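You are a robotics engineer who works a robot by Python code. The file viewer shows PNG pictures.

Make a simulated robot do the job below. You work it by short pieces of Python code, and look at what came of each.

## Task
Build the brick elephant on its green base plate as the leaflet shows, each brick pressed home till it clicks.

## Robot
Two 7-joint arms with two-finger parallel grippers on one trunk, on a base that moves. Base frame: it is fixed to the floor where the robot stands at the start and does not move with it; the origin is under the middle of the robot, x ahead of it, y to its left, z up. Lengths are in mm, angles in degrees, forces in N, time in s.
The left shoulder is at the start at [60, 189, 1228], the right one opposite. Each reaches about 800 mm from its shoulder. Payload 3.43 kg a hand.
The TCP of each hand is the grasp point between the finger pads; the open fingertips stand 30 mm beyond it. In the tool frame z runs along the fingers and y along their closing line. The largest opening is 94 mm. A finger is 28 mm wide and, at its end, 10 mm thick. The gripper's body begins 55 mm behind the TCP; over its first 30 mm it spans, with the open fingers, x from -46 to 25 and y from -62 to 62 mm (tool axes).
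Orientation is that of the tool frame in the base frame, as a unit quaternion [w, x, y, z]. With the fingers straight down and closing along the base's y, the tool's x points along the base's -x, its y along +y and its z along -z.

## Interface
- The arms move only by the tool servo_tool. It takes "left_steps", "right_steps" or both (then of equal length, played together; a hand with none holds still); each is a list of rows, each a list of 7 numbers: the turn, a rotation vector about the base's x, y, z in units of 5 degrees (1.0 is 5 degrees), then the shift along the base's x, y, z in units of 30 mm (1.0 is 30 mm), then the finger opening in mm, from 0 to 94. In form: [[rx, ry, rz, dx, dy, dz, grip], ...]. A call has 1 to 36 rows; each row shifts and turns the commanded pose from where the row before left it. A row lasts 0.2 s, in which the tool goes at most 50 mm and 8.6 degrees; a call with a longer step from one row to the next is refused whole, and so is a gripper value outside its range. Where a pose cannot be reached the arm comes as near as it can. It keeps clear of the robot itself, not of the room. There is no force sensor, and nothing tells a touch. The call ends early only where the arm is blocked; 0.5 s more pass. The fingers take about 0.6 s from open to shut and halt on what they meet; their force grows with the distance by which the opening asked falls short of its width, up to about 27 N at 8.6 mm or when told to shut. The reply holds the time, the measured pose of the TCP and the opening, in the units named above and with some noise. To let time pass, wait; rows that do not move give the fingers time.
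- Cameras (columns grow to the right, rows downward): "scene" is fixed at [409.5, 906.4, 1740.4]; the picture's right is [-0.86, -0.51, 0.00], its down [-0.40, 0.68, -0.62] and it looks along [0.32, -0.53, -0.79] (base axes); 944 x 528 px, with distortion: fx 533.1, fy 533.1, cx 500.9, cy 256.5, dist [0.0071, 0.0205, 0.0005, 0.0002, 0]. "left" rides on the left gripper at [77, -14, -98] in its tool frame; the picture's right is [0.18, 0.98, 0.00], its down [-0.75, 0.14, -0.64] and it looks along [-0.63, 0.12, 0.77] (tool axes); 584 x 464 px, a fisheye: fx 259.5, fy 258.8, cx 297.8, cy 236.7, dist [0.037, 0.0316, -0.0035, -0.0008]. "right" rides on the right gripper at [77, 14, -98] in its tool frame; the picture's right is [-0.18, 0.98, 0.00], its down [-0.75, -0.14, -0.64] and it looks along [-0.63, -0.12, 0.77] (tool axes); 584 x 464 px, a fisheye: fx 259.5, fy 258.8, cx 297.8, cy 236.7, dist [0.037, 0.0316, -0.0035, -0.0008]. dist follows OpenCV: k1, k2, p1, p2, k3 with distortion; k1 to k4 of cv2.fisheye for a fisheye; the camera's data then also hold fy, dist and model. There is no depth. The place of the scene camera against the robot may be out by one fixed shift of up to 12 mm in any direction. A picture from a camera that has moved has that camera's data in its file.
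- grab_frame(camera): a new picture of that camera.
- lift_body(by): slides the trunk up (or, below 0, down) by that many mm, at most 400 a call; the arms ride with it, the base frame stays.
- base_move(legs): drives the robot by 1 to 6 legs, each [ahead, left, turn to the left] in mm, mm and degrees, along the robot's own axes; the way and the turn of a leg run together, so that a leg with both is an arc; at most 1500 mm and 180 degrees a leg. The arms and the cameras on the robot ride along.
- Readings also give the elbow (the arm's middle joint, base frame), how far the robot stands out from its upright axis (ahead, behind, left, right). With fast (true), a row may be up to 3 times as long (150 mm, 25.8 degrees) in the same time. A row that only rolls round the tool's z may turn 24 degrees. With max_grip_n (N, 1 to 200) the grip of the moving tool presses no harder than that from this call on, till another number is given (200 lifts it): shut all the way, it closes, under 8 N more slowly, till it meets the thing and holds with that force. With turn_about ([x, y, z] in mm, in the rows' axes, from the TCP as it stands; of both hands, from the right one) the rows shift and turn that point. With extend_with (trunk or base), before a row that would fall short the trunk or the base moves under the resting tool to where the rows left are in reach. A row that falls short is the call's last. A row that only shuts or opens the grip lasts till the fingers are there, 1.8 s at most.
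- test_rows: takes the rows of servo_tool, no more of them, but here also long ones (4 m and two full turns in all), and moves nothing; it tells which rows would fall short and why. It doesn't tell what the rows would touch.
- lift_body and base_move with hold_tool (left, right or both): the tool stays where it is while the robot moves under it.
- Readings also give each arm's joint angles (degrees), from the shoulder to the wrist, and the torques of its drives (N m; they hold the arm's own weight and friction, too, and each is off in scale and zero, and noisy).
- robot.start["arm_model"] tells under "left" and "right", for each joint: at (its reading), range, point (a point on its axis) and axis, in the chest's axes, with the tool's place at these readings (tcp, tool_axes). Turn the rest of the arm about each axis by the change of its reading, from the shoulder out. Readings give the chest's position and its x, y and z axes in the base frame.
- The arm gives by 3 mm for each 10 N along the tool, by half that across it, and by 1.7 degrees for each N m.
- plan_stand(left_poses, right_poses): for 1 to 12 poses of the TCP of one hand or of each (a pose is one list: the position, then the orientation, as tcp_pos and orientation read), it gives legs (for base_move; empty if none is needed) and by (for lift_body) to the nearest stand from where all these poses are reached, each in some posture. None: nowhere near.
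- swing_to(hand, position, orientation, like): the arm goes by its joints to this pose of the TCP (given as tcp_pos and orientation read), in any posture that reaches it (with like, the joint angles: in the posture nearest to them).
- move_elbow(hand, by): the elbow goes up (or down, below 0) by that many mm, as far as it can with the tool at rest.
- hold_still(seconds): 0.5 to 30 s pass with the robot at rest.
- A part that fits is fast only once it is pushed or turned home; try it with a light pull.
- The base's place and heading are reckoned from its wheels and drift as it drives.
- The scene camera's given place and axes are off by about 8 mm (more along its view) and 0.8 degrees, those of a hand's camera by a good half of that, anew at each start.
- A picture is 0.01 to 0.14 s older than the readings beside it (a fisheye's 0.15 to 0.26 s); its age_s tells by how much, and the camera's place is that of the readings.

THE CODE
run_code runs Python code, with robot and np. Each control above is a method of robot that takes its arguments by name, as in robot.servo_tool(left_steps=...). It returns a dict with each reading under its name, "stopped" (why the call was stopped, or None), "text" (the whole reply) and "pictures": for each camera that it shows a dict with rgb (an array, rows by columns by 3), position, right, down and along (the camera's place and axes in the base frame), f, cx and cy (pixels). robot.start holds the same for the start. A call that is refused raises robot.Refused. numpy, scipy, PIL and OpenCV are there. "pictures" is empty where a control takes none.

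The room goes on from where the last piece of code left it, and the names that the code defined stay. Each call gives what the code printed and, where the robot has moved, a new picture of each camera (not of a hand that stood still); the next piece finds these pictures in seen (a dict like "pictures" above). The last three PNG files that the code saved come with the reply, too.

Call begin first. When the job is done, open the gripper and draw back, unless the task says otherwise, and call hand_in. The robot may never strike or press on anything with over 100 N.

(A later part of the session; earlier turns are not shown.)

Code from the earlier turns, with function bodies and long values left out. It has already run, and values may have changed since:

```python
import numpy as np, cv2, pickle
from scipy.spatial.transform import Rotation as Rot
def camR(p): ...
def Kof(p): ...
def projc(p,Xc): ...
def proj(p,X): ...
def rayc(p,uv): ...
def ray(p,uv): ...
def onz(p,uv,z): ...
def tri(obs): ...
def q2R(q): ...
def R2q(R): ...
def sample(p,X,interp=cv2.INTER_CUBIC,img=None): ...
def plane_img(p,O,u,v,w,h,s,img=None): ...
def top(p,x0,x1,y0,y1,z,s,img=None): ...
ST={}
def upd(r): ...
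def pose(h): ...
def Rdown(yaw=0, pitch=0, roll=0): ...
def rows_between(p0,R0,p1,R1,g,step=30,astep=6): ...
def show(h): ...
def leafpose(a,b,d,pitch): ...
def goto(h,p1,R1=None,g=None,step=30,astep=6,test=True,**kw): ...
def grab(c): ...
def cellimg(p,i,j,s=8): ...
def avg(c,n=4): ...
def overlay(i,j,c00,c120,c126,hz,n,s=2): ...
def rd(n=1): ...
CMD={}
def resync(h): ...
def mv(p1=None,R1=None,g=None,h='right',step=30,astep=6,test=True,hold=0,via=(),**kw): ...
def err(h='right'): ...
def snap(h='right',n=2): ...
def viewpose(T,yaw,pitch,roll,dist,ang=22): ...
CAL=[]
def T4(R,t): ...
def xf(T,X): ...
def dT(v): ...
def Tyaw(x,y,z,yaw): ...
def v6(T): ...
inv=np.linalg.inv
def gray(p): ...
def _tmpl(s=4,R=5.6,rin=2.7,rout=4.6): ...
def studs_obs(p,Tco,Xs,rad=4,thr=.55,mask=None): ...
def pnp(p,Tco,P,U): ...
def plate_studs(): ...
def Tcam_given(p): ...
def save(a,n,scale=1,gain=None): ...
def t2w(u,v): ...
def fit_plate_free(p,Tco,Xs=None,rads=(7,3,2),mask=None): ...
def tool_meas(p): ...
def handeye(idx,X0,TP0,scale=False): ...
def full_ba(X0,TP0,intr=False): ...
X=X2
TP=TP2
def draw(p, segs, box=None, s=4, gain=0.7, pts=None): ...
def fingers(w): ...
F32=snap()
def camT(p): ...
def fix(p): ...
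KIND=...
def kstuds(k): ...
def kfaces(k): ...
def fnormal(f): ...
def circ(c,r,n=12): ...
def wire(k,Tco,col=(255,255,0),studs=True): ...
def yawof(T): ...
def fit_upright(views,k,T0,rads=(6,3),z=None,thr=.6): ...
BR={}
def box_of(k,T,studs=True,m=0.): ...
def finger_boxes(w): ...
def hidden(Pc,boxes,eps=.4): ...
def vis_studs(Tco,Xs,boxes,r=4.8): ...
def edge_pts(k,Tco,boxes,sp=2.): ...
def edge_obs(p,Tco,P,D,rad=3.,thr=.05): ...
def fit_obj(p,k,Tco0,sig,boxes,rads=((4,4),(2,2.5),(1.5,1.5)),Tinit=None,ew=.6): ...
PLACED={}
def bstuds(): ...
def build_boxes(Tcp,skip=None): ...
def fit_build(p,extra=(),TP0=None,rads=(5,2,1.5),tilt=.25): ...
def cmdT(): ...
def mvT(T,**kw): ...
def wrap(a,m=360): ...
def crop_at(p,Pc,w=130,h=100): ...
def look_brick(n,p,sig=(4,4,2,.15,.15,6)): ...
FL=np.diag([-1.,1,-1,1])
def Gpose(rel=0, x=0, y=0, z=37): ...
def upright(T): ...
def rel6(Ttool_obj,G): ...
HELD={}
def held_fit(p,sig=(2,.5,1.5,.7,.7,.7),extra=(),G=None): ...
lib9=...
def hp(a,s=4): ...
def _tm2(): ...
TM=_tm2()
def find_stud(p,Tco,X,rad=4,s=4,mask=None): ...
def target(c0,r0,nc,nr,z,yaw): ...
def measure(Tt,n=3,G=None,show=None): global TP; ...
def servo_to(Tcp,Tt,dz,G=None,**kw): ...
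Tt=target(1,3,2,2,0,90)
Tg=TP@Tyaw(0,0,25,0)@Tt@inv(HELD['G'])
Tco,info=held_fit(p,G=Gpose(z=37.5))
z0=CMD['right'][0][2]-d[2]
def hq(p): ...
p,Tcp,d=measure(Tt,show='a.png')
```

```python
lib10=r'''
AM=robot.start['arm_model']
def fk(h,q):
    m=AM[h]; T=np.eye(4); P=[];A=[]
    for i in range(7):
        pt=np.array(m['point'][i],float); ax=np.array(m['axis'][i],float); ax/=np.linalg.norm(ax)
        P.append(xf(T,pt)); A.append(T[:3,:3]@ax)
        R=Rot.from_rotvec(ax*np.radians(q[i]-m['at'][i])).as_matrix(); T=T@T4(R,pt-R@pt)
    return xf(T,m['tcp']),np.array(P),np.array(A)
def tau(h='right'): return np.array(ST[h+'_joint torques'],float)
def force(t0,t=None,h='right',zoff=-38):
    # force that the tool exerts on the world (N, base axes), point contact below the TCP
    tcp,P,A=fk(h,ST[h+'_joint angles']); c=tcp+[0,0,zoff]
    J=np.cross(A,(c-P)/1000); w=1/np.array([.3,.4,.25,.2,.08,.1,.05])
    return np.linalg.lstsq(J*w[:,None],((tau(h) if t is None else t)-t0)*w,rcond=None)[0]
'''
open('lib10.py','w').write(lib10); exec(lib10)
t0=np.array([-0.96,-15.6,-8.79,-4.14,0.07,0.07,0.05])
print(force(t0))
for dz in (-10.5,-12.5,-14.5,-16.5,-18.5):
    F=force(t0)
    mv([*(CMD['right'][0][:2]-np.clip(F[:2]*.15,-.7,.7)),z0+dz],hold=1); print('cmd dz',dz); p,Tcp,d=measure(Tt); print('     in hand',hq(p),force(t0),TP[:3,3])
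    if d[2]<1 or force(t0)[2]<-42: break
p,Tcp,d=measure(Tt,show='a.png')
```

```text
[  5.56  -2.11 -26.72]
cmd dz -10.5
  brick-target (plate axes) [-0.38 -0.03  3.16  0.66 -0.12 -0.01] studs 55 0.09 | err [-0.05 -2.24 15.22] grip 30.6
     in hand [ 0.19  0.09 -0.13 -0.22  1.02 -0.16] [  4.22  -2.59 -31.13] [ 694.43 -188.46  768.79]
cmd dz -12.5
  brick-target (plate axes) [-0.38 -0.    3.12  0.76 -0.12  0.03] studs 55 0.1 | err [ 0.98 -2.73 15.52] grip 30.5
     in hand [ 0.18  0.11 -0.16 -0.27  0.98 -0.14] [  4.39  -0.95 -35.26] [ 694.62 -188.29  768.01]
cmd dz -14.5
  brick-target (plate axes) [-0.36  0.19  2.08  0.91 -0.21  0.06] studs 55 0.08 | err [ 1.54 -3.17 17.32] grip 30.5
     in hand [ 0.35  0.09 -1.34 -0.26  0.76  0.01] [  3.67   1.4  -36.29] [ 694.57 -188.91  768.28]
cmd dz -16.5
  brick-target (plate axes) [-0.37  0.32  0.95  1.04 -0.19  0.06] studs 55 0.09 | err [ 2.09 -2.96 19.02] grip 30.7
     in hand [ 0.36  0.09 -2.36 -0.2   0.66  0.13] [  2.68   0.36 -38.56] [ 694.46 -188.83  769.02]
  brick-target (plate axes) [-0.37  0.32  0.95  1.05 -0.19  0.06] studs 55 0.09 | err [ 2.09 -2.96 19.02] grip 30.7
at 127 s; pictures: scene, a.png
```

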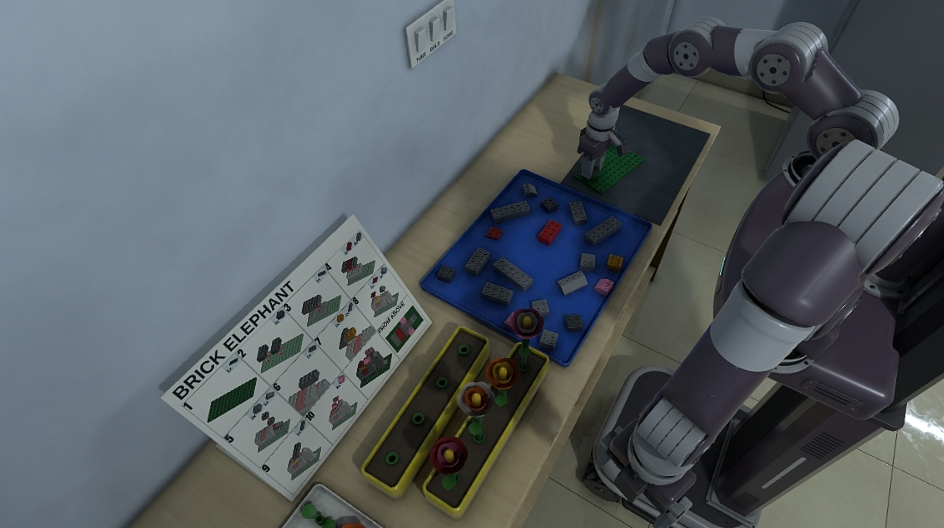

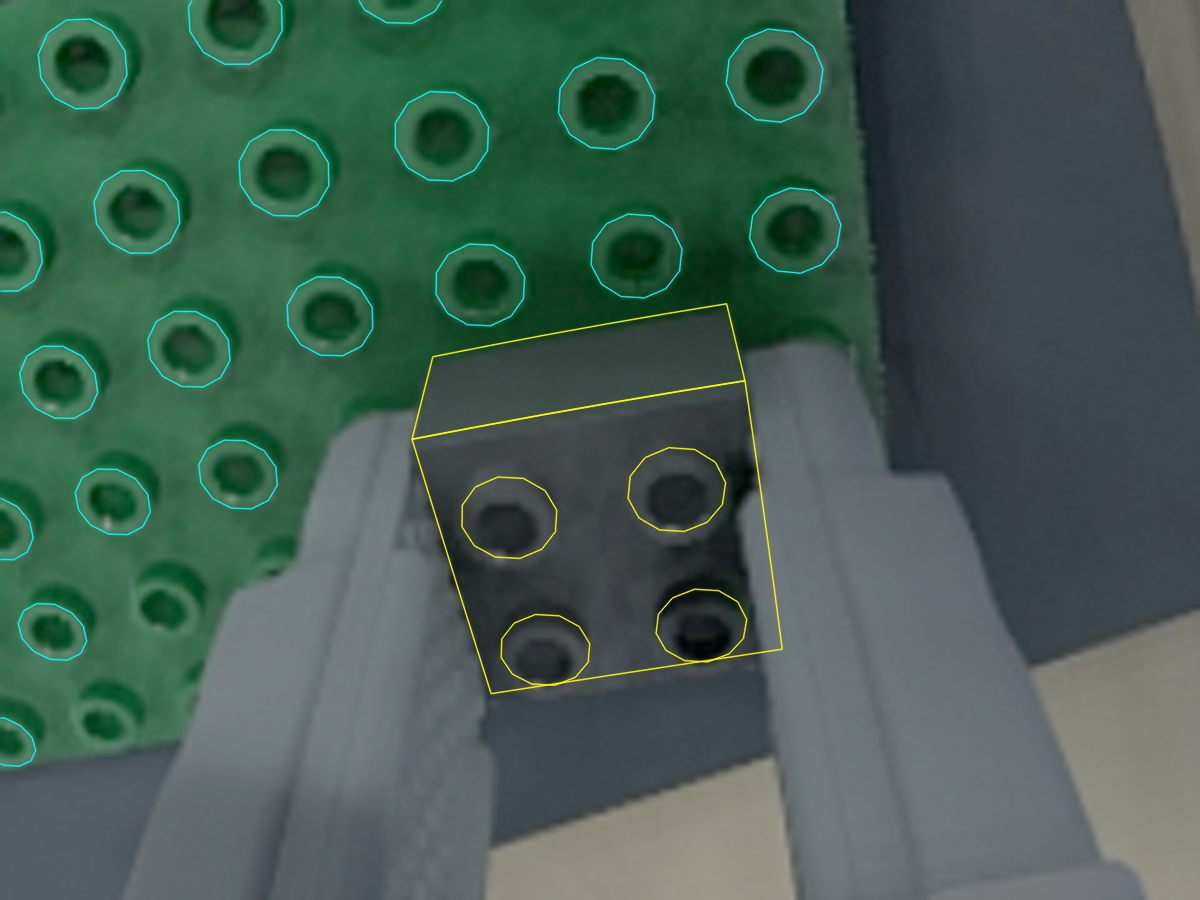

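```python
xy=pose('right')[0][:2]-np.array([-.8,-1.9])
mv([*xy,z0+0.5],step=8,hold=2); print(force(t0),err()); p,Tcp,d=measure(Tt)
mv(g=46,hold=3)
def brick_on_build(p,k,Tt,sig=(3,3,3,3,3,3),z0=1.5,verbose=True):
    Tcp,info=fit_build(p,box_of(k,inv(camT(p))@TP@Tyaw(0,0,z0,0)@Tt,m=2))
    Tcb,i2=fit_obj(p,k,Tcp@Tyaw(0,0,z0,0)@Tt,sig,finger_boxes(p['grip'])+build_boxes(Tcp))
    Tpb=inv(Tcp)@Tcb; d=np.r_[Tpb[:3,3]-Tt[:3,3],v6(Tpb@inv(Tt))[3:]]
    if verbose: print('  on build',d,info['n'],i2)
    return Tcp,Tcb,d
p=snap(); brick_on_build(p,'B22',Tt)
mv(CMD['right'][0]+[0,0,40],hold=2); mv(g=94,hold=3)
Bc=xf(TP@Tt,[0,0,10]); ims=[]; VW=[]
for v in [(-14,0,0,175,25),(-14,25,0,165,33),(-104,0,0,185,36)]:
    q,Rr=viewpose(Bc,*v); print(q); mv(q,Rr,hold=3); p=snap(n=3); VW.append(p)
    Tcp,Tcb,d=brick_on_build(p,'B22',Tt)
    ims.append(draw(p,[],crop_at(p,Tcb[:3,3],50,50),6,.55))
save(np.hstack(ims),'a.png')
```

```text
[ 0.1   0.   -1.19] (array([-0.4 , -2.4 , -0.48]), array([-0.15, -0.44,  0.18]))
  brick-target (plate axes) [ 0.08  1.21  0.    0.25 -0.22  0.04] studs 56 0.1 | err [-0.4  -2.4  -0.48] grip 30.1
  on build [ 0.09  0.33  3.59  0.08 -0.65 -0.1 ] 54 {'ns': 4, 'ne': 75, 'es': 0.45, 'ee': 0.26, 'sd': array([0.17, 0.16, 0.29, 0.44, 0.45, 0.28])}
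[ 727.13 -132.72  839.25]
  on build [-0.28  0.18  3.8   0.71  0.33 -0.07] 54 {'ns': 4, 'ne': 75, 'es': 0.13, 'ee': 0.15, 'sd': array([0.17, 0.18, 0.39, 0.5 , 0.33, 0.28])}
[ 696.13 -125.71  809.8 ]
  on build [ 0.21  0.49  3.16 -0.81 -0.57 -0.16] 37 {'ns': 4, 'ne': 75, 'es': 0.32, 'ee': 0.3, 'sd': array([0.38, 0.14, 0.2 , 0.37, 0.35, 0.34])}
[731.26 -99.23 830.31]
  on build [ 0.23 -0.05  3.54 -0.22 -0.86  0.12] 33 {'ns': 4, 'ne': 74, 'es': 0.22, 'ee': 0.28, 'sd': array([0.18, 0.31, 0.44, 0.43, 0.48, 0.32])}
at 140 s; pictures: scene, right, left, a.png
```

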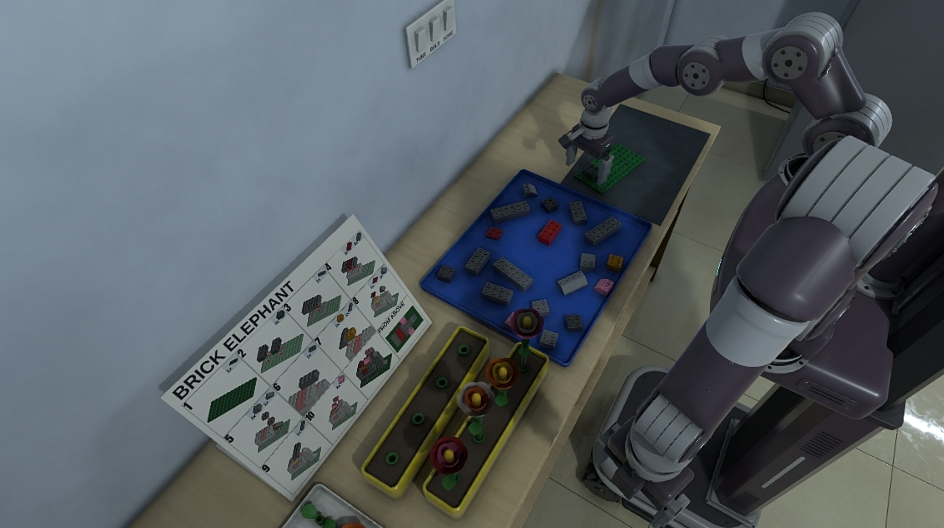

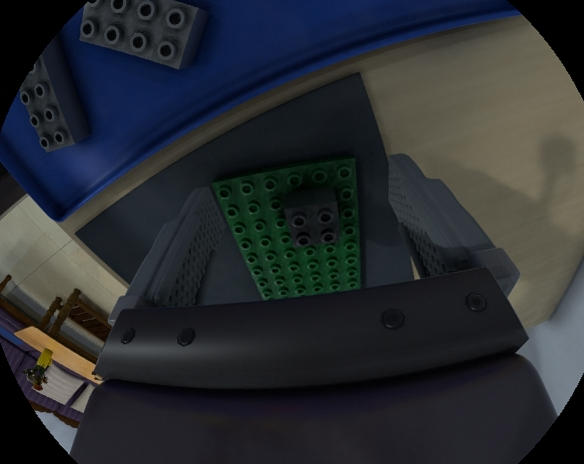

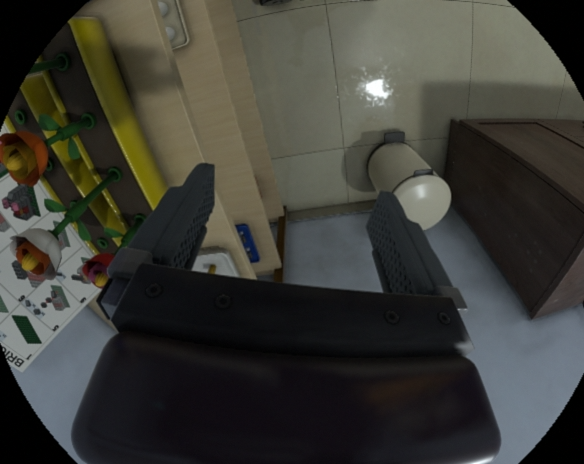

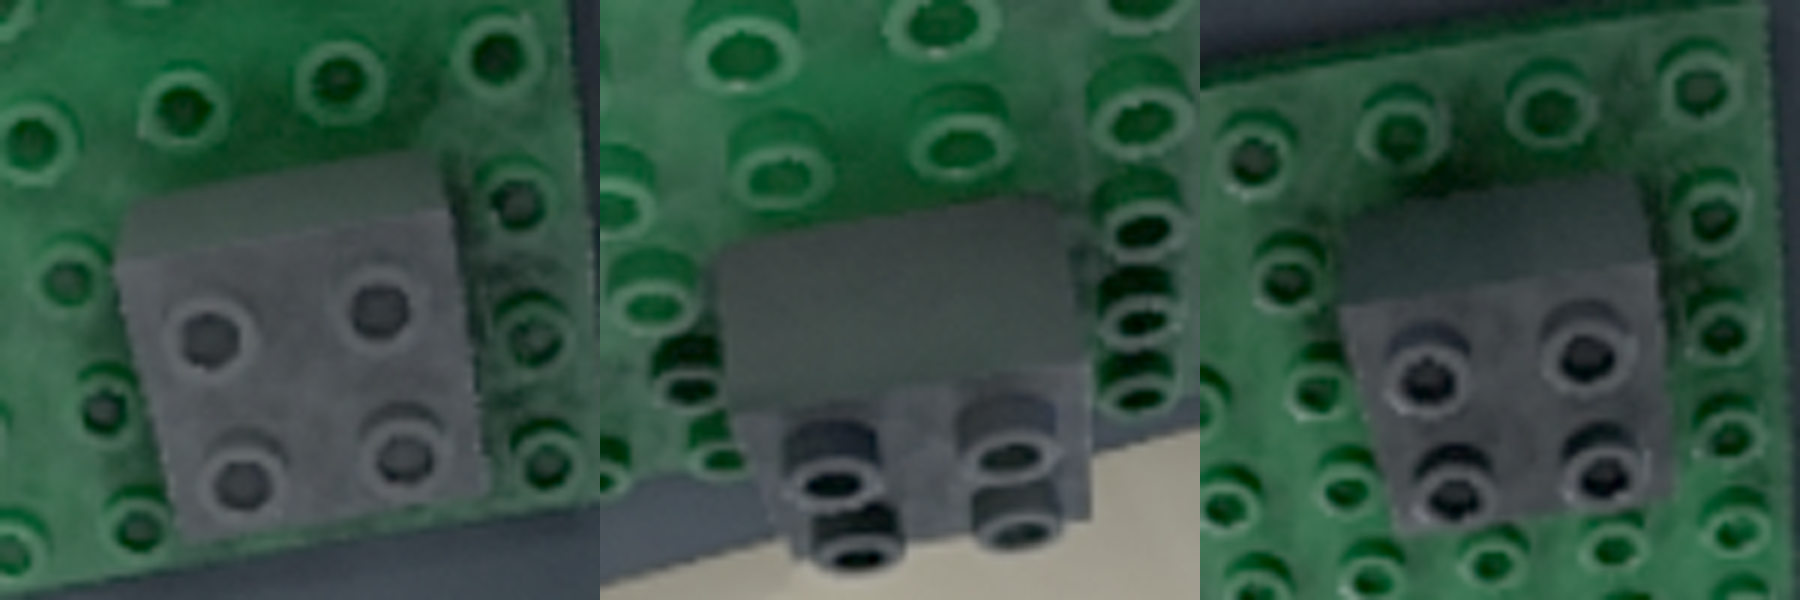

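```python
lib11=r'''
def tool_on_plate(p,extra=()):
    global TP
    Tcp,info=fit_build(p,extra)
    if info['n']>=8: TP=camT(p)@Tcp
    return inv(Tcp)@inv(X),info
def goal_tool(Tpt_now,Tpt_goal,**kw): return mvT(cmdT()@inv(Tpt_now)@Tpt_goal,**kw)
def Ttool(x,y,ztip,yaw): return Tyaw(x,y,ztip+30,yaw)@FL
def push(t0,Fmax,zfun,zdone,dstep=2.5,maxtravel=42,verbose=True,over=0):
    # steps down till zfun()<zdone or the force limit; returns log
    c0=CMD['right'][0].copy(); log=[]; sh=np.array([ST['chest position'][0]+60,ST['chest position'][1]-189]); ur=c0[:2]-sh; ur/=np.linalg.norm(ur)
    F=force(t0); done=False
    while c0[2]-CMD['right'][0][2]<maxtravel:
        st=dstep if -F[2]>3 or not log else dstep
        lat=np.zeros(2)
        if -F[2]>5: lat=-ur*.12*st-np.clip((F[:2]-np.clip(F[:2],-1,1))*.12,-.6,.6)
        mv(CMD['right'][0]+[*lat,-st],hold=1,test=False); F=force(t0); z=zfun(); log.append((F[2],z))
        if verbose: print('   travel %.1f'%(c0[2]-CMD['right'][0][2]),'F',F,'z',z)
        zz=z[2] if np.ndim(z) else z
        if zz<zdone and -F[2]>over: done=True; break
        if -F[2]>Fmax: break
    return c0,done,log
'''
open('lib11.py','w').write(lib11); exec(lib11)
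goal=Ttool(-64,16,23.7+12,90)
Tg=TP@goal; mv(Tg[:3,3]+[0,0,25],Tg[:3,:3],g=4); mvT(Tg,hold=2)
ex=lambda:box_of('B22',inv(camT(p))@TP@Tyaw(0,0,3.5,0)@Tt,m=1)
p=snap(); Tpt,info=tool_on_plate(p,ex()); print(Tpt[:3,3]-goal[:3,3])
goal=Ttool(-64,16,23.7+6,90); goal_tool(Tpt,goal,hold=2); t0=tau()
def zf():
    global p
    p=snap(n=1); Tpt,info=tool_on_plate(p,ex()); return Tpt[:3,3]-[-64,16,53.7]
print(zf())
c0,done,log=push(t0,60,zf,1.0)
print(done)
```

```text
[ 2.1  -1.79 -2.47]
[-0.51 -0.46  7.04]
   travel 2.5 F [ 0.07 -0.04 -0.49] z [-0.5  -0.72  5.82]
   travel 5.0 F [ 0.58 -0.29 -0.96] z [-0.83 -1.36  3.75]
   travel 7.5 F [ 1.47  0.18 -3.5 ] z [-0.23 -1.07  2.42]
   travel 10.0 F [ 3.03  0.25 -8.91] z [-0.25 -1.08  1.94]
   travel 12.5 F [  3.22   1.36 -10.53] z [-0.39 -1.06  1.44]
   travel 15.0 F [  2.95   0.83 -14.69] z [-0.55 -1.23 -0.89]
True
at 148 s; pictures: scene, right
```

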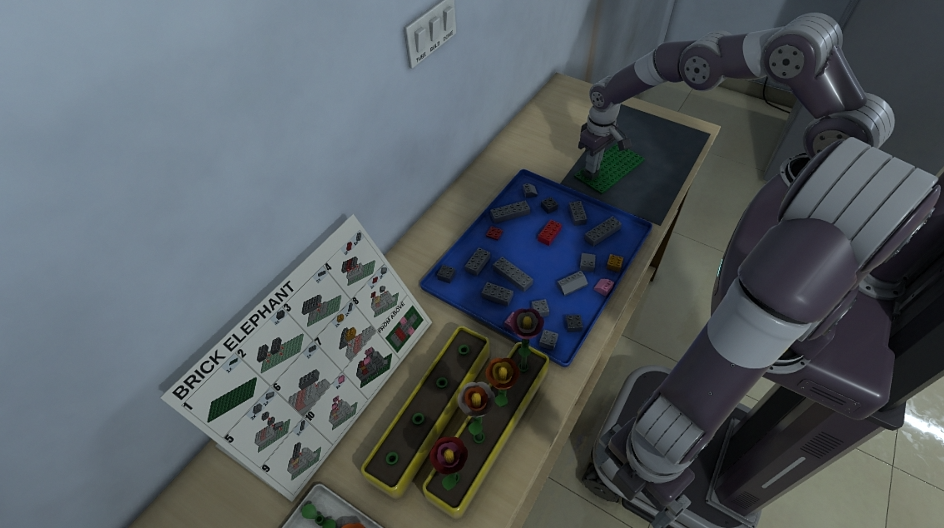

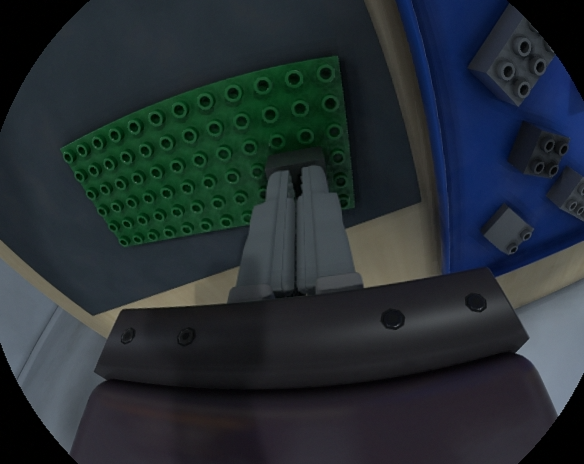

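```python
print(ST['right_gripper_width'])
i1=draw(p,[],(240,130,360,230),6,.55)
_,done,log=push(t0,24,zf,-9); print(ST['right_gripper_width'])
i2=draw(p,[],(240,130,360,230),6,.55)
mv(c0+[0,0,15],step=10,hold=1); mv(g=60,hold=3); p=snap(n=3); Tcp,Tcb,d=brick_on_build(p,'B22',Tt)
i3=draw(p,wire('B22',Tcp@Tt),(240,130,360,230),6,.55)
save(np.hstack([i1,i2,i3]),'a.png')
```

```text
4.9
   travel 2.5 F [  1.1    0.24 -17.4 ] z [-0.55 -1.22 -0.93]
   travel 5.0 F [  1.77  -0.07 -21.63] z [-0.52 -1.23 -0.95]
   travel 7.5 F [  0.53   0.57 -27.54] z [-0.54 -1.29 -0.97]
4.9
  on build [-0.1   0.27  0.26  0.95  0.15 -0.09] 57 {'ns': 4, 'ne': 75, 'es': 0.1, 'ee': 0.21, 'sd': array([0.19, 0.2 , 0.43, 0.54, 0.36, 0.29])}
at 153 s; pictures: scene, right
```

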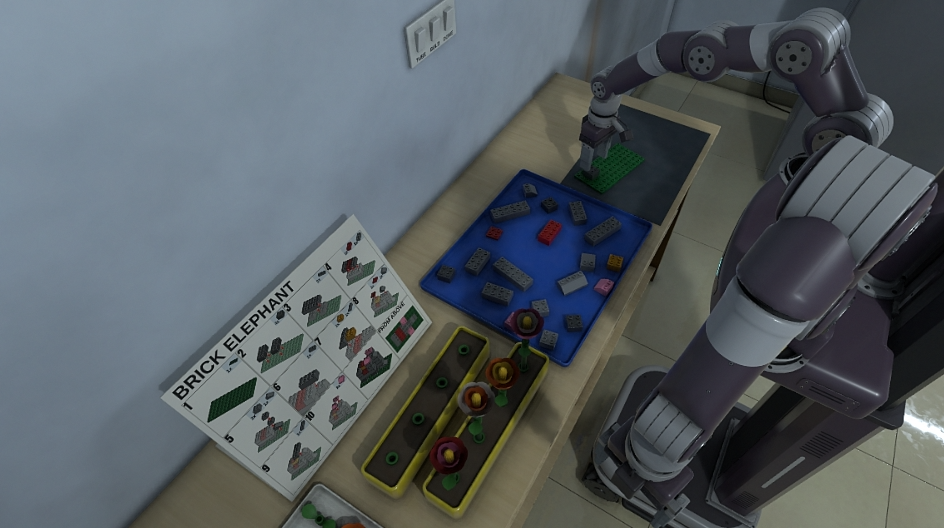

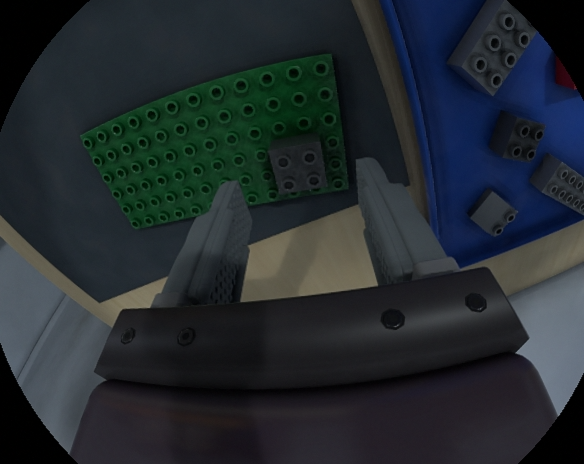

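```python
PLACED['leg2']=('B22',Tt); del BR['dC']
lib12=r'''
def rect_pts(T,lo,hi,n=9):
    a,b=np.meshgrid(np.linspace(lo[0],hi[0],n),np.linspace(lo[1],hi[1],n)); return xf(T,np.stack([a.ravel(),b.ravel(),0*a.ravel()],1))
def clearance(Ttool,w,skip):
    P=np.vstack([rect_pts(Ttool,(-14,w/2),(14,w/2+10)),rect_pts(Ttool,(-14,-w/2-10),(14,-w/2))]); out=[]
    for n,(k,T) in BR.items():
        if n==skip: continue
        q=abs(xf(inv(T),P)[:,:2])-np.array(KIND[k][:2])*8; out.append((round(float(np.min(np.linalg.norm(np.maximum(q,0),axis=1))),1),n))
    return sorted(out)[:2],P[:,:2].min(0),P[:,:2].max(0)
ZS=925
def travel(T,g=None,zs=None,hold=3):
    zs=ZS if zs is None else zs
    p0,R0=CMD['right']; z=max(zs,T[2,3])
    if p0[2]<z-1: mv([p0[0],p0[1],z],step=25)
    p0,R0=CMD['right']; y0=yawof(T4(R0,p0)@FL); y1=yawof(T@FL); p1=np.array([T[0,3],T[1,3],z])
    if abs(y1-y0)>150:
        mv((p0+p1)/2,Rdown((y0+y1)/2),g=g,astep=8)
    mv(p1,T[:3,:3],g=g,astep=8)
    mvT(T,step=25,hold=hold)
def gwidth(k,rel): return (KIND[k][1] if abs(wrap(rel,180))<45 else KIND[k][0])*16
def approach(n,yaw,G=None,margin=14,x=0,z=37,show=None):
    k,T=BR[n]; rel=round(wrap(yawof(T)-yaw)/90)*90
    G=Gpose(rel,x=x,z=z) if G is None else G
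    w=min(94,gwidth(k,rel)+margin); Tg=upright(T@inv(G)); print(n,'rel',rel,'tool',Tg[:3,3],yawof(Tg@FL),'clear',clearance(Tg,w,n))
    travel(Tyaw(0,0,40,0)@Tg,g=min(94,w+12)); p=snap()
    Tco,info=look_brick(n,p); print('  hover',rel6(X@Tco,G),info); BR[n][1]=camT(p)@Tco
    HELD.update(k=k,G=G,n=n,w=w,G0=G,rel=rel)
    if show: save(draw(p,wire(k,Tco),crop_at(p,Tco[:3,3],100,80),5,.6),show)
    return p,Tco,info
def grasp(Tco,show='a.png',lift=45,close=0):
    k,G,w=HELD['k'],HELD['G0'],HELD['w']
    Tg=upright(cmdT()@X@Tco@inv(G))
    mvT(Tyaw(0,0,22,0)@Tg,g=w,hold=2); mvT(Tg,step=11,hold=2)
    for i in range(3):
        p=snap(); Tco,info=fit_obj(p,k,inv(X)@G,(3,3,1.2,.25,.25,3),finger_boxes(p['grip'])); d=rel6(X@Tco,G); print('  down',d,info['ns'],info['ne'],info['ee'])
        if np.abs(d[:3]).max()>4: raise RuntimeError('off')
        if np.abs(d[:3]).max()<.8 and abs(d[5])<.8 or i==2: break
        mvT(upright(cmdT()@X@Tco@inv(G)),hold=2)
    G1=X@Tco; i1=draw(p,wire(k,Tco),crop_at(p,Tco[:3,3],90,75),4,.6)
    mv(g=close,hold=4); mv(CMD['right'][0]+[0,0,lift],step=15,hold=2); p=snap(n=4)
    G2=G.copy(); G2[0,3]=G1[0,3]; G2[2,3]=G1[2,3]; G2[1,3]=G[1,3]-.15
    Tco,info=held_fit(p,sig=(1,.4,.4,.3,.3,.3),G=G2); HELD['G']=X@Tco; print('  held',p['grip'],rel6(X@Tco,G),info)
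    save(np.hstack([i1,draw(p,wire(k,Tco),crop_at(p,Tco[:3,3],90,75),4,.6)]),show)
'''
open('lib12.py','w').write(lib12); exec(lib12)
p,Tco,info=approach('dB',-26); grasp(Tco)
```

```text
dB rel 0 tool [765.51  32.02 801.7 ] -26.51522621880272 clear ([(13.8, 'g2'), (18.9, 'l1')], array([738.25,  -3.76]), array([792.77,  67.8 ]))
  hover [ 0.1   2.06 38.98  0.14  0.2  -0.37] {'ns': 4, 'ne': 75, 'es': 0.08, 'ee': 0.2, 'sd': array([0.17, 0.07, 0.39, 0.14, 0.17, 0.25])}
  down [-0.69 -0.85  0.65 -0.07 -0.1  -0.14] 4 75 0.26
  down [-0.56  0.3  -0.76 -0.03 -0.05 -0.05] 4 75 0.27
  held 30.5 [-0.95 -0.09 -0.41 -0.16  0.07  0.06] {'ns': 4, 'ne': 47, 'es': 0.21, 'ee': 0.17, 'sd': array([0.15, 0.1 , 0.26, 0.26, 0.22, 0.21])}
at 163 s; pictures: scene, right, a.png
```

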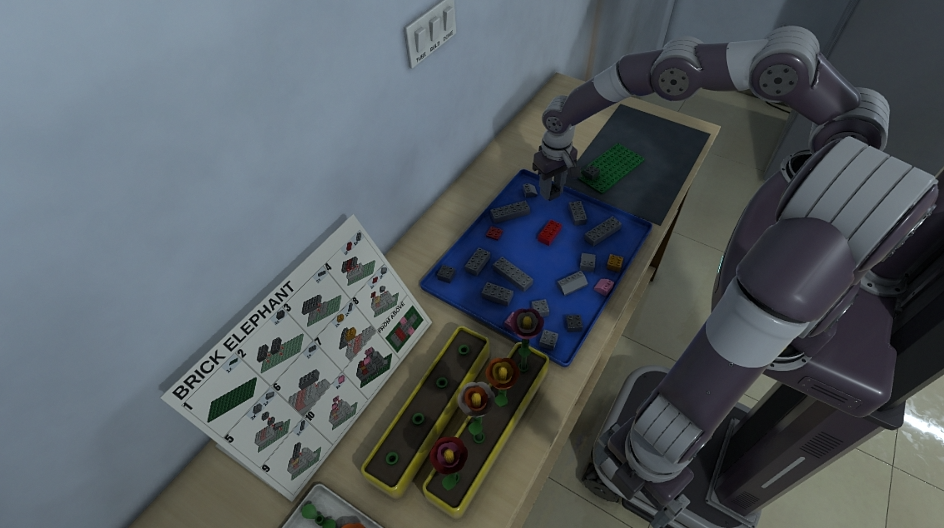

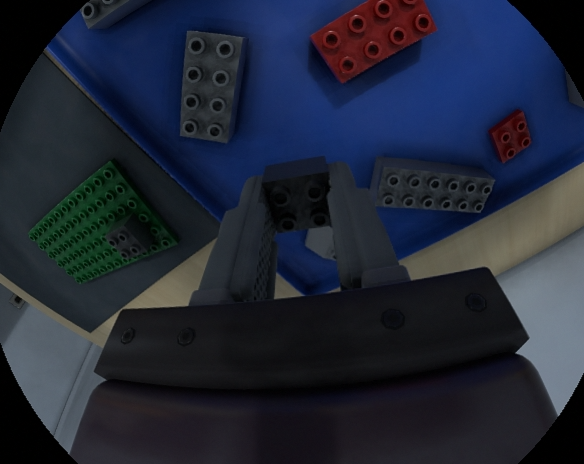

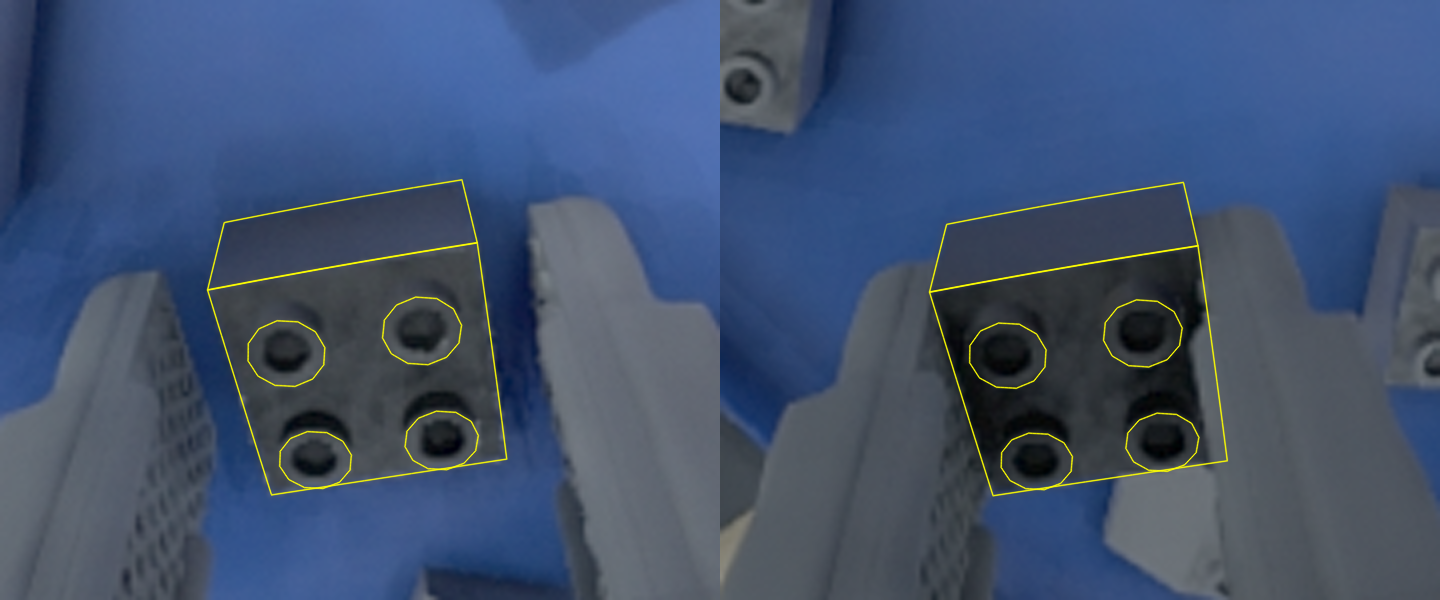

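```python
lib13=r'''
def hover(Tt,away=(0,0),high=32,low=7,tol=.25,show='a.png',keep=.1):
    global t0
    A=lambda s:Tyaw(away[0]*s,away[1]*s,0,0)@Tt
    travel(TP@Tyaw(0,0,high,0)@A(1)@inv(HELD['G']))
    p,Tcp,d=measure(Tt)
    servo_to(Tcp,A(1),high-5,hold=2); p,Tcp,d=measure(Tt)
    Tco,info=held_fit(p,sig=(1,.4,.4,.3,.3,.3)); print('  in hand now',rel6(X@Tco,HELD['G']),info)
    t0=tau()
    servo_to(Tcp,A(1),low+1,step=8,hold=2); p,Tcp,d=measure(Tt); print('  F',force(t0))
    if d[2]>low+3.5: raise RuntimeError('caught on the way down')
    for i in range(5):
        servo_to(Tcp,A(keep),low,hold=2); p,Tcp,d=measure(Tt,show=show)
        if np.abs(d[:2]-np.array(away)*keep).max()<tol and abs(d[5])<.25 and np.abs(d[3:5]).max()<.45: break
    t0=tau(); return p,Tcp,d
def zheld():
    global p
    p=snap(n=1); Tcb=inv(X)@HELD['G']; Tcp,info=fit_build(p,box_of(HELD['k'],Tcb,m=1.)); Tpb=inv(Tcp)@Tcb
    return np.r_[Tpb[:3,3]-Tt[:3,3],v6(Tpb@inv(Tt))[3:]]
def wiggle(a=1.2,zfun=None):
    c=CMD['right'][0].copy(); ex,ey=TP[:3,0],TP[:3,1]
    for u,v in((1,0),(-1,0),(0,1),(0,-1),(0,0)):
        mv(c+a*(u*ex+v*ey),hold=1,test=False); print('   wig',u,v,force(t0),(zfun or zheld)())
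'''
open('lib13.py','w').write(lib13); exec(lib13)
Tt=target(1,1,2,2,0,90)
p,Tcp,d=hover(Tt,away=(0,-2))
c0,done,log=push(t0,7,zheld,1.0,dstep=1.5)
if not done: wiggle(1.2)
```

```text
brick-target (plate axes) [ 2.01 -1.82 31.39  0.12 -0.09  0.06] studs 40 0.08 | err [-1.23 -0.54 -0.47] grip 30.5
  brick-target (plate axes) [ 0.   -2.07 27.46  0.1  -0.13  0.01] studs 41 0.07 | err [-2.02 -0.97  0.91] grip 30.5
  in hand now [ 0.27  0.01 -0.11  0.02  0.43  0.08] {'ns': 4, 'ne': 47, 'es': 0.5, 'ee': 0.32, 'sd': array([0.16, 0.1 , 0.27, 0.24, 0.33, 0.22])}
  brick-target (plate axes) [-0.32 -0.88  7.36  0.23  0.2  -0.01] studs 42 0.08 | err [-0.55 -2.07  0.68] grip 30.5
  F [-0.21  0.06  0.21]
  brick-target (plate axes) [ 0.03 -1.12  7.62 -0.2  -0.22 -0.03] studs 42 0.08 | err [-1.11 -1.78  1.23] grip 30.5
  brick-target (plate axes) [ 0.19  0.6   6.82  0.13  0.11 -0.  ] studs 42 0.08 | err [-1.55 -2.38 -0.35] grip 30.5
  brick-target (plate axes) [-0.37 -0.26  7.1   0.13  0.14  0.01] studs 42 0.09 | err [-1.32 -2.9  -0.43] grip 30.5
  brick-target (plate axes) [-0.35 -0.2   7.08  0.12  0.15  0.01] studs 42 0.09 | err [-1.39 -2.6  -0.43] grip 30.5
  brick-target (plate axes) [-0.07 -0.02  7.19 -0.28 -0.25 -0.04] studs 42 0.07 | err [-1.   -2.43 -0.16] grip 30.5
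   travel 1.5 F [-0.23  0.15  0.56] z [ 0.22  0.03  5.18 -0.27 -0.29 -0.  ]
   travel 3.0 F [ 0.29  0.24 -0.26] z [ 0.43 -1.26  5.28 -0.29 -0.28 -0.01]
   travel 4.5 F [ 0.06 -0.52 -1.74] z [-0.52 -0.86  3.19 -0.22 -0.27 -0.01]
   travel 6.0 F [-1.03 -0.93 -3.58] z [-0.39 -0.86  3.2  -0.07 -0.14  0.08]
   travel 7.5 F [ 0.55 -0.33 -6.08] z [-0.35 -0.87  3.18 -0.08 -0.15  0.06]
   travel 9.0 F [  0.29  -1.53 -10.58] z [-0.33 -0.85  3.15  0.07 -0.06  0.12]
   wig 1 0 [  0.87  -3.33 -10.44] [-0.31 -0.83  3.09  0.16 -0.06  0.11]
   wig -1 0 [  0.73   0.9  -10.11] [-0.18 -0.75  3.08  0.14 -0.03  0.13]
   wig 0 1 [  2.23  -2.08 -10.67] [-0.24 -0.75  3.12  0.09 -0.17  0.02]
   wig 0 -1 [-0.79  0.42 -9.53] [-0.2  -0.71  3.1   0.03 -0.13  0.08]
   wig 0 0 [  2.1   -0.2  -11.28] [-0.23 -0.73  3.08  0.24 -0.14  0.04]
at 179 s; pictures: scene, right, a.png
```

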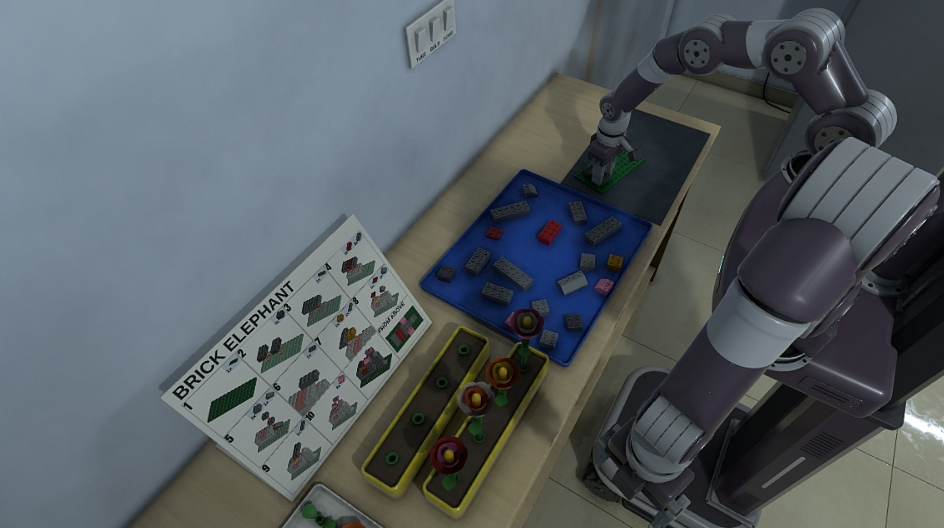

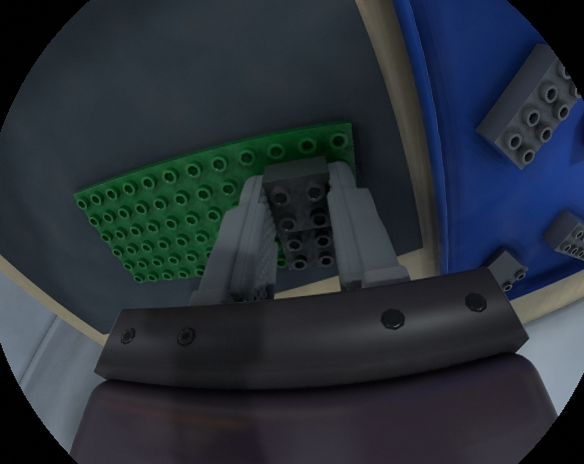

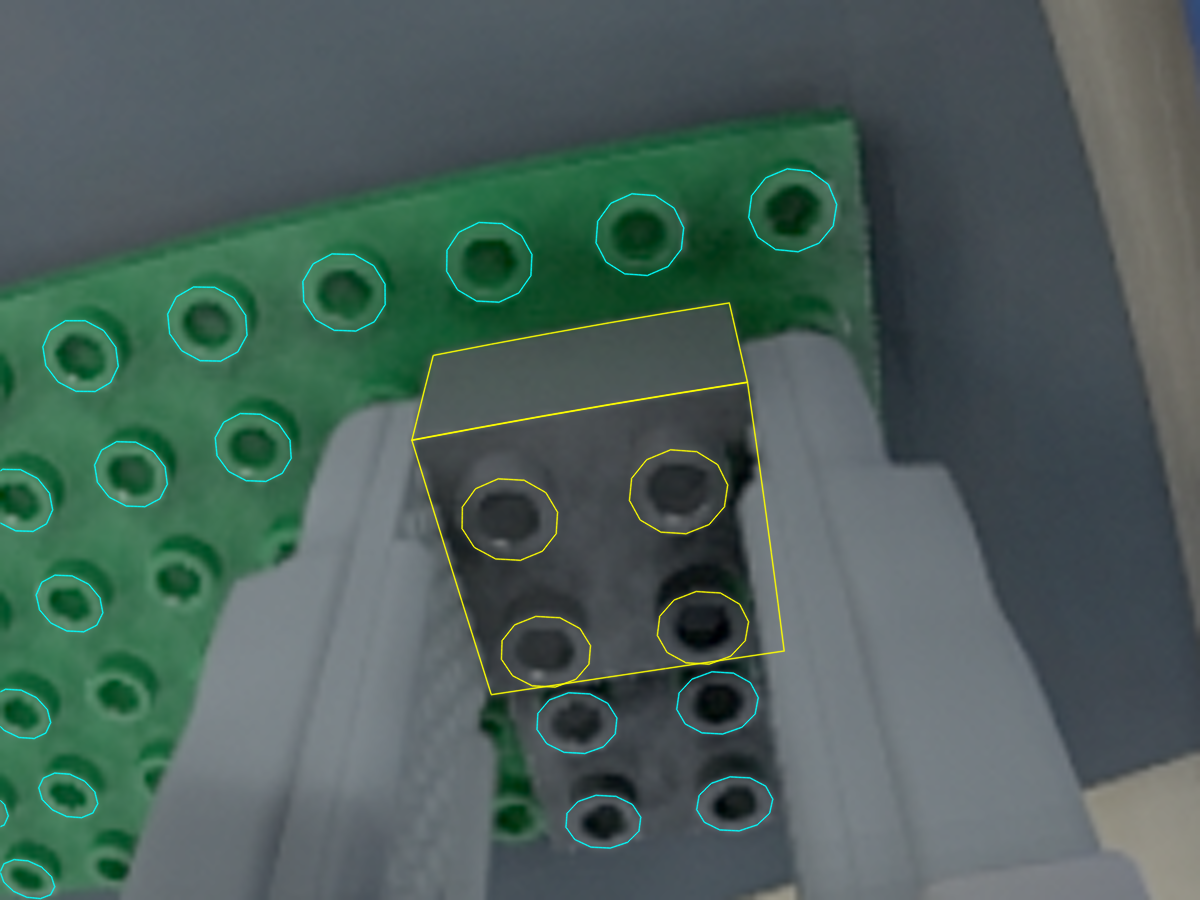

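```python
mv(CMD['right'][0]+[0,0,3],hold=1,test=False); print(force(t0),zheld())
for i in range(6):
    d=zheld()
    if np.abs(d[:2]).max()<.15: break
    mv(CMD['right'][0]-TP[:3,:2]@np.clip(d[:2]*1.5,-.7,.7),hold=1,test=False); print(force(t0),zheld())
_,done,log=push(t0,24,zheld,1.0,dstep=2)
print(hq(p))
```

```text
[-0.41 -1.46 -3.81] [-0.12 -0.74  3.1   0.06 -0.12  0.09]
[ 0.65 -0.52 -3.85] [ 0.05 -0.77  3.12 -0.07 -0.15  0.08]
[ 0.45 -0.55 -3.79] [ 0.05 -0.78  3.16 -0.15 -0.17  0.06]
[ 1.15 -0.27 -4.34] [ 0.05 -0.76  3.15 -0.16 -0.18  0.06]
[ 0.97 -0.06 -2.82] [ 0.15  0.68  2.9  -0.28 -0.24  0.04]
[-0.62  1.15 -1.74] [ 0.04  1.16  2.09 -0.3  -0.25 -0.04]
[-0.9   0.94 -2.04] [ 0.03  1.14  2.11 -0.19 -0.29 -0.03]
   travel 2.0 F [-0.5   1.99 -6.45] z [ 0.02  1.15  2.1  -0.16 -0.33 -0.04]
   travel 4.0 F [  0.02   2.21 -11.36] z [ 0.01  1.16  1.61 -0.05 -0.4  -0.03]
   travel 6.0 F [  0.43   2.23 -10.09] z [ 0.02  1.12  0.49 -0.2  -0.26  0.02]
[ 0.29 -0.01 -0.09  0.09  0.66  0.14]
at 184 s; pictures: scene, right
```

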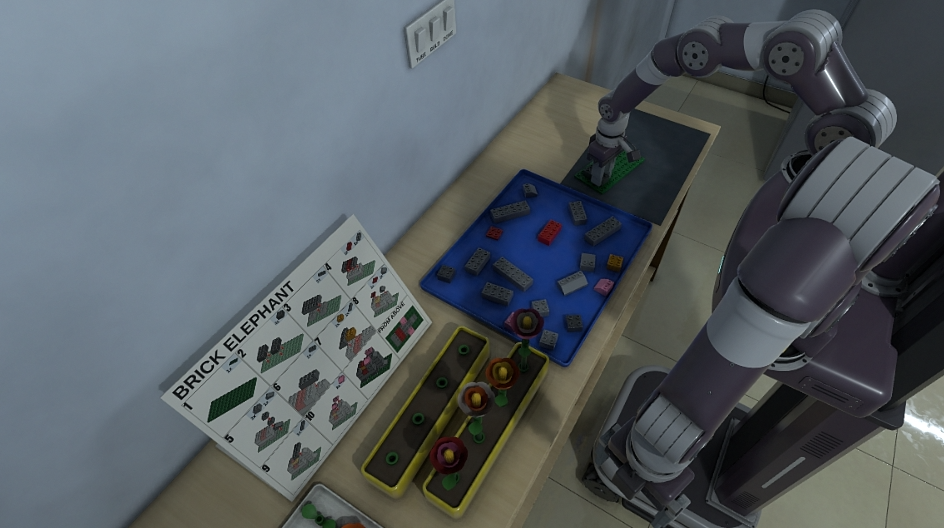

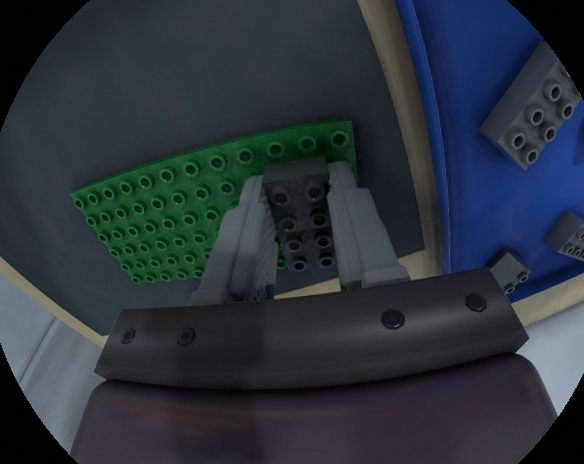

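```python
_,done,log=push(t0,24,zheld,-9,dstep=2)
def unload(zf,F0=1.5):
    for i in range(6):
        F=force(t0)
        if np.abs(F).max()<F0: break
        mv(CMD['right'][0]-F*[.3,.3,.45],step=8,hold=1,test=False)
    return force(t0)
print(unload(zheld),zheld())
pa=snap(n=4); Tcp,Tcb,d=brick_on_build(pa,'B22',Tt,z0=0); print('true G',rel6(X@Tcp@Tt,HELD['G0']),'est G',rel6(HELD['G'],HELD['G0']))
ia=draw(pa,wire('B22',Tcp@Tt),(250,140,350,250),8,.5)
mv(g=44,hold=3)
pb=snap(n=4); Tcp,Tcb,d=brick_on_build(pb,'B22',Tt,z0=0); print('true G',rel6(X@Tcp@Tt,HELD['G0']))
ib=draw(pb,wire('B22',Tcp@Tt),(250,140,350,250),8,.5)
save(np.hstack([ia,ib]),'a.png')
```

```text
travel 2.0 F [  0.84   2.07 -13.6 ] z [ 0.04  1.15 -1.04 -0.17 -0.19  0.03]
   travel 4.0 F [  0.27   0.96 -17.49] z [ 0.04  1.17 -1.12 -0.01 -0.09  0.06]
   travel 6.0 F [  0.69   0.66 -21.54] z [ 0.04  1.18 -1.15  0.04 -0.04  0.07]
   travel 8.0 F [  1.58   1.   -25.98] z [ 0.03  1.17 -1.13  0.03 -0.04  0.07]
[ 0.1   0.29 -0.31] [ 0.05  1.18 -1.13 -0.11 -0.01  0.05]
  on build [ 0.01  1.08 -1.6  -1.09  0.27  0.15] 44 {'ns': 4, 'ne': 37, 'es': 0.53, 'ee': 0.21, 'sd': array([0.21, 0.2 , 0.37, 0.53, 0.38, 0.36])}
true G [ 0.23 -0.04 -1.53 -0.17 -0.04  0.11] est G [-0.95 -0.09 -0.41 -0.16  0.07  0.06]
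  on build [ 0.13  0.46 -0.29 -0.86 -0.41 -0.01] 41 {'ns': 4, 'ne': 75, 'es': 0.63, 'ee': 0.33, 'sd': array([0.17, 0.17, 0.32, 0.46, 0.42, 0.29])}
true G [ 0.91 -0.49 -0.98 -0.22 -0.41  0.13]
at 189 s; pictures: scene, right, a.png
```

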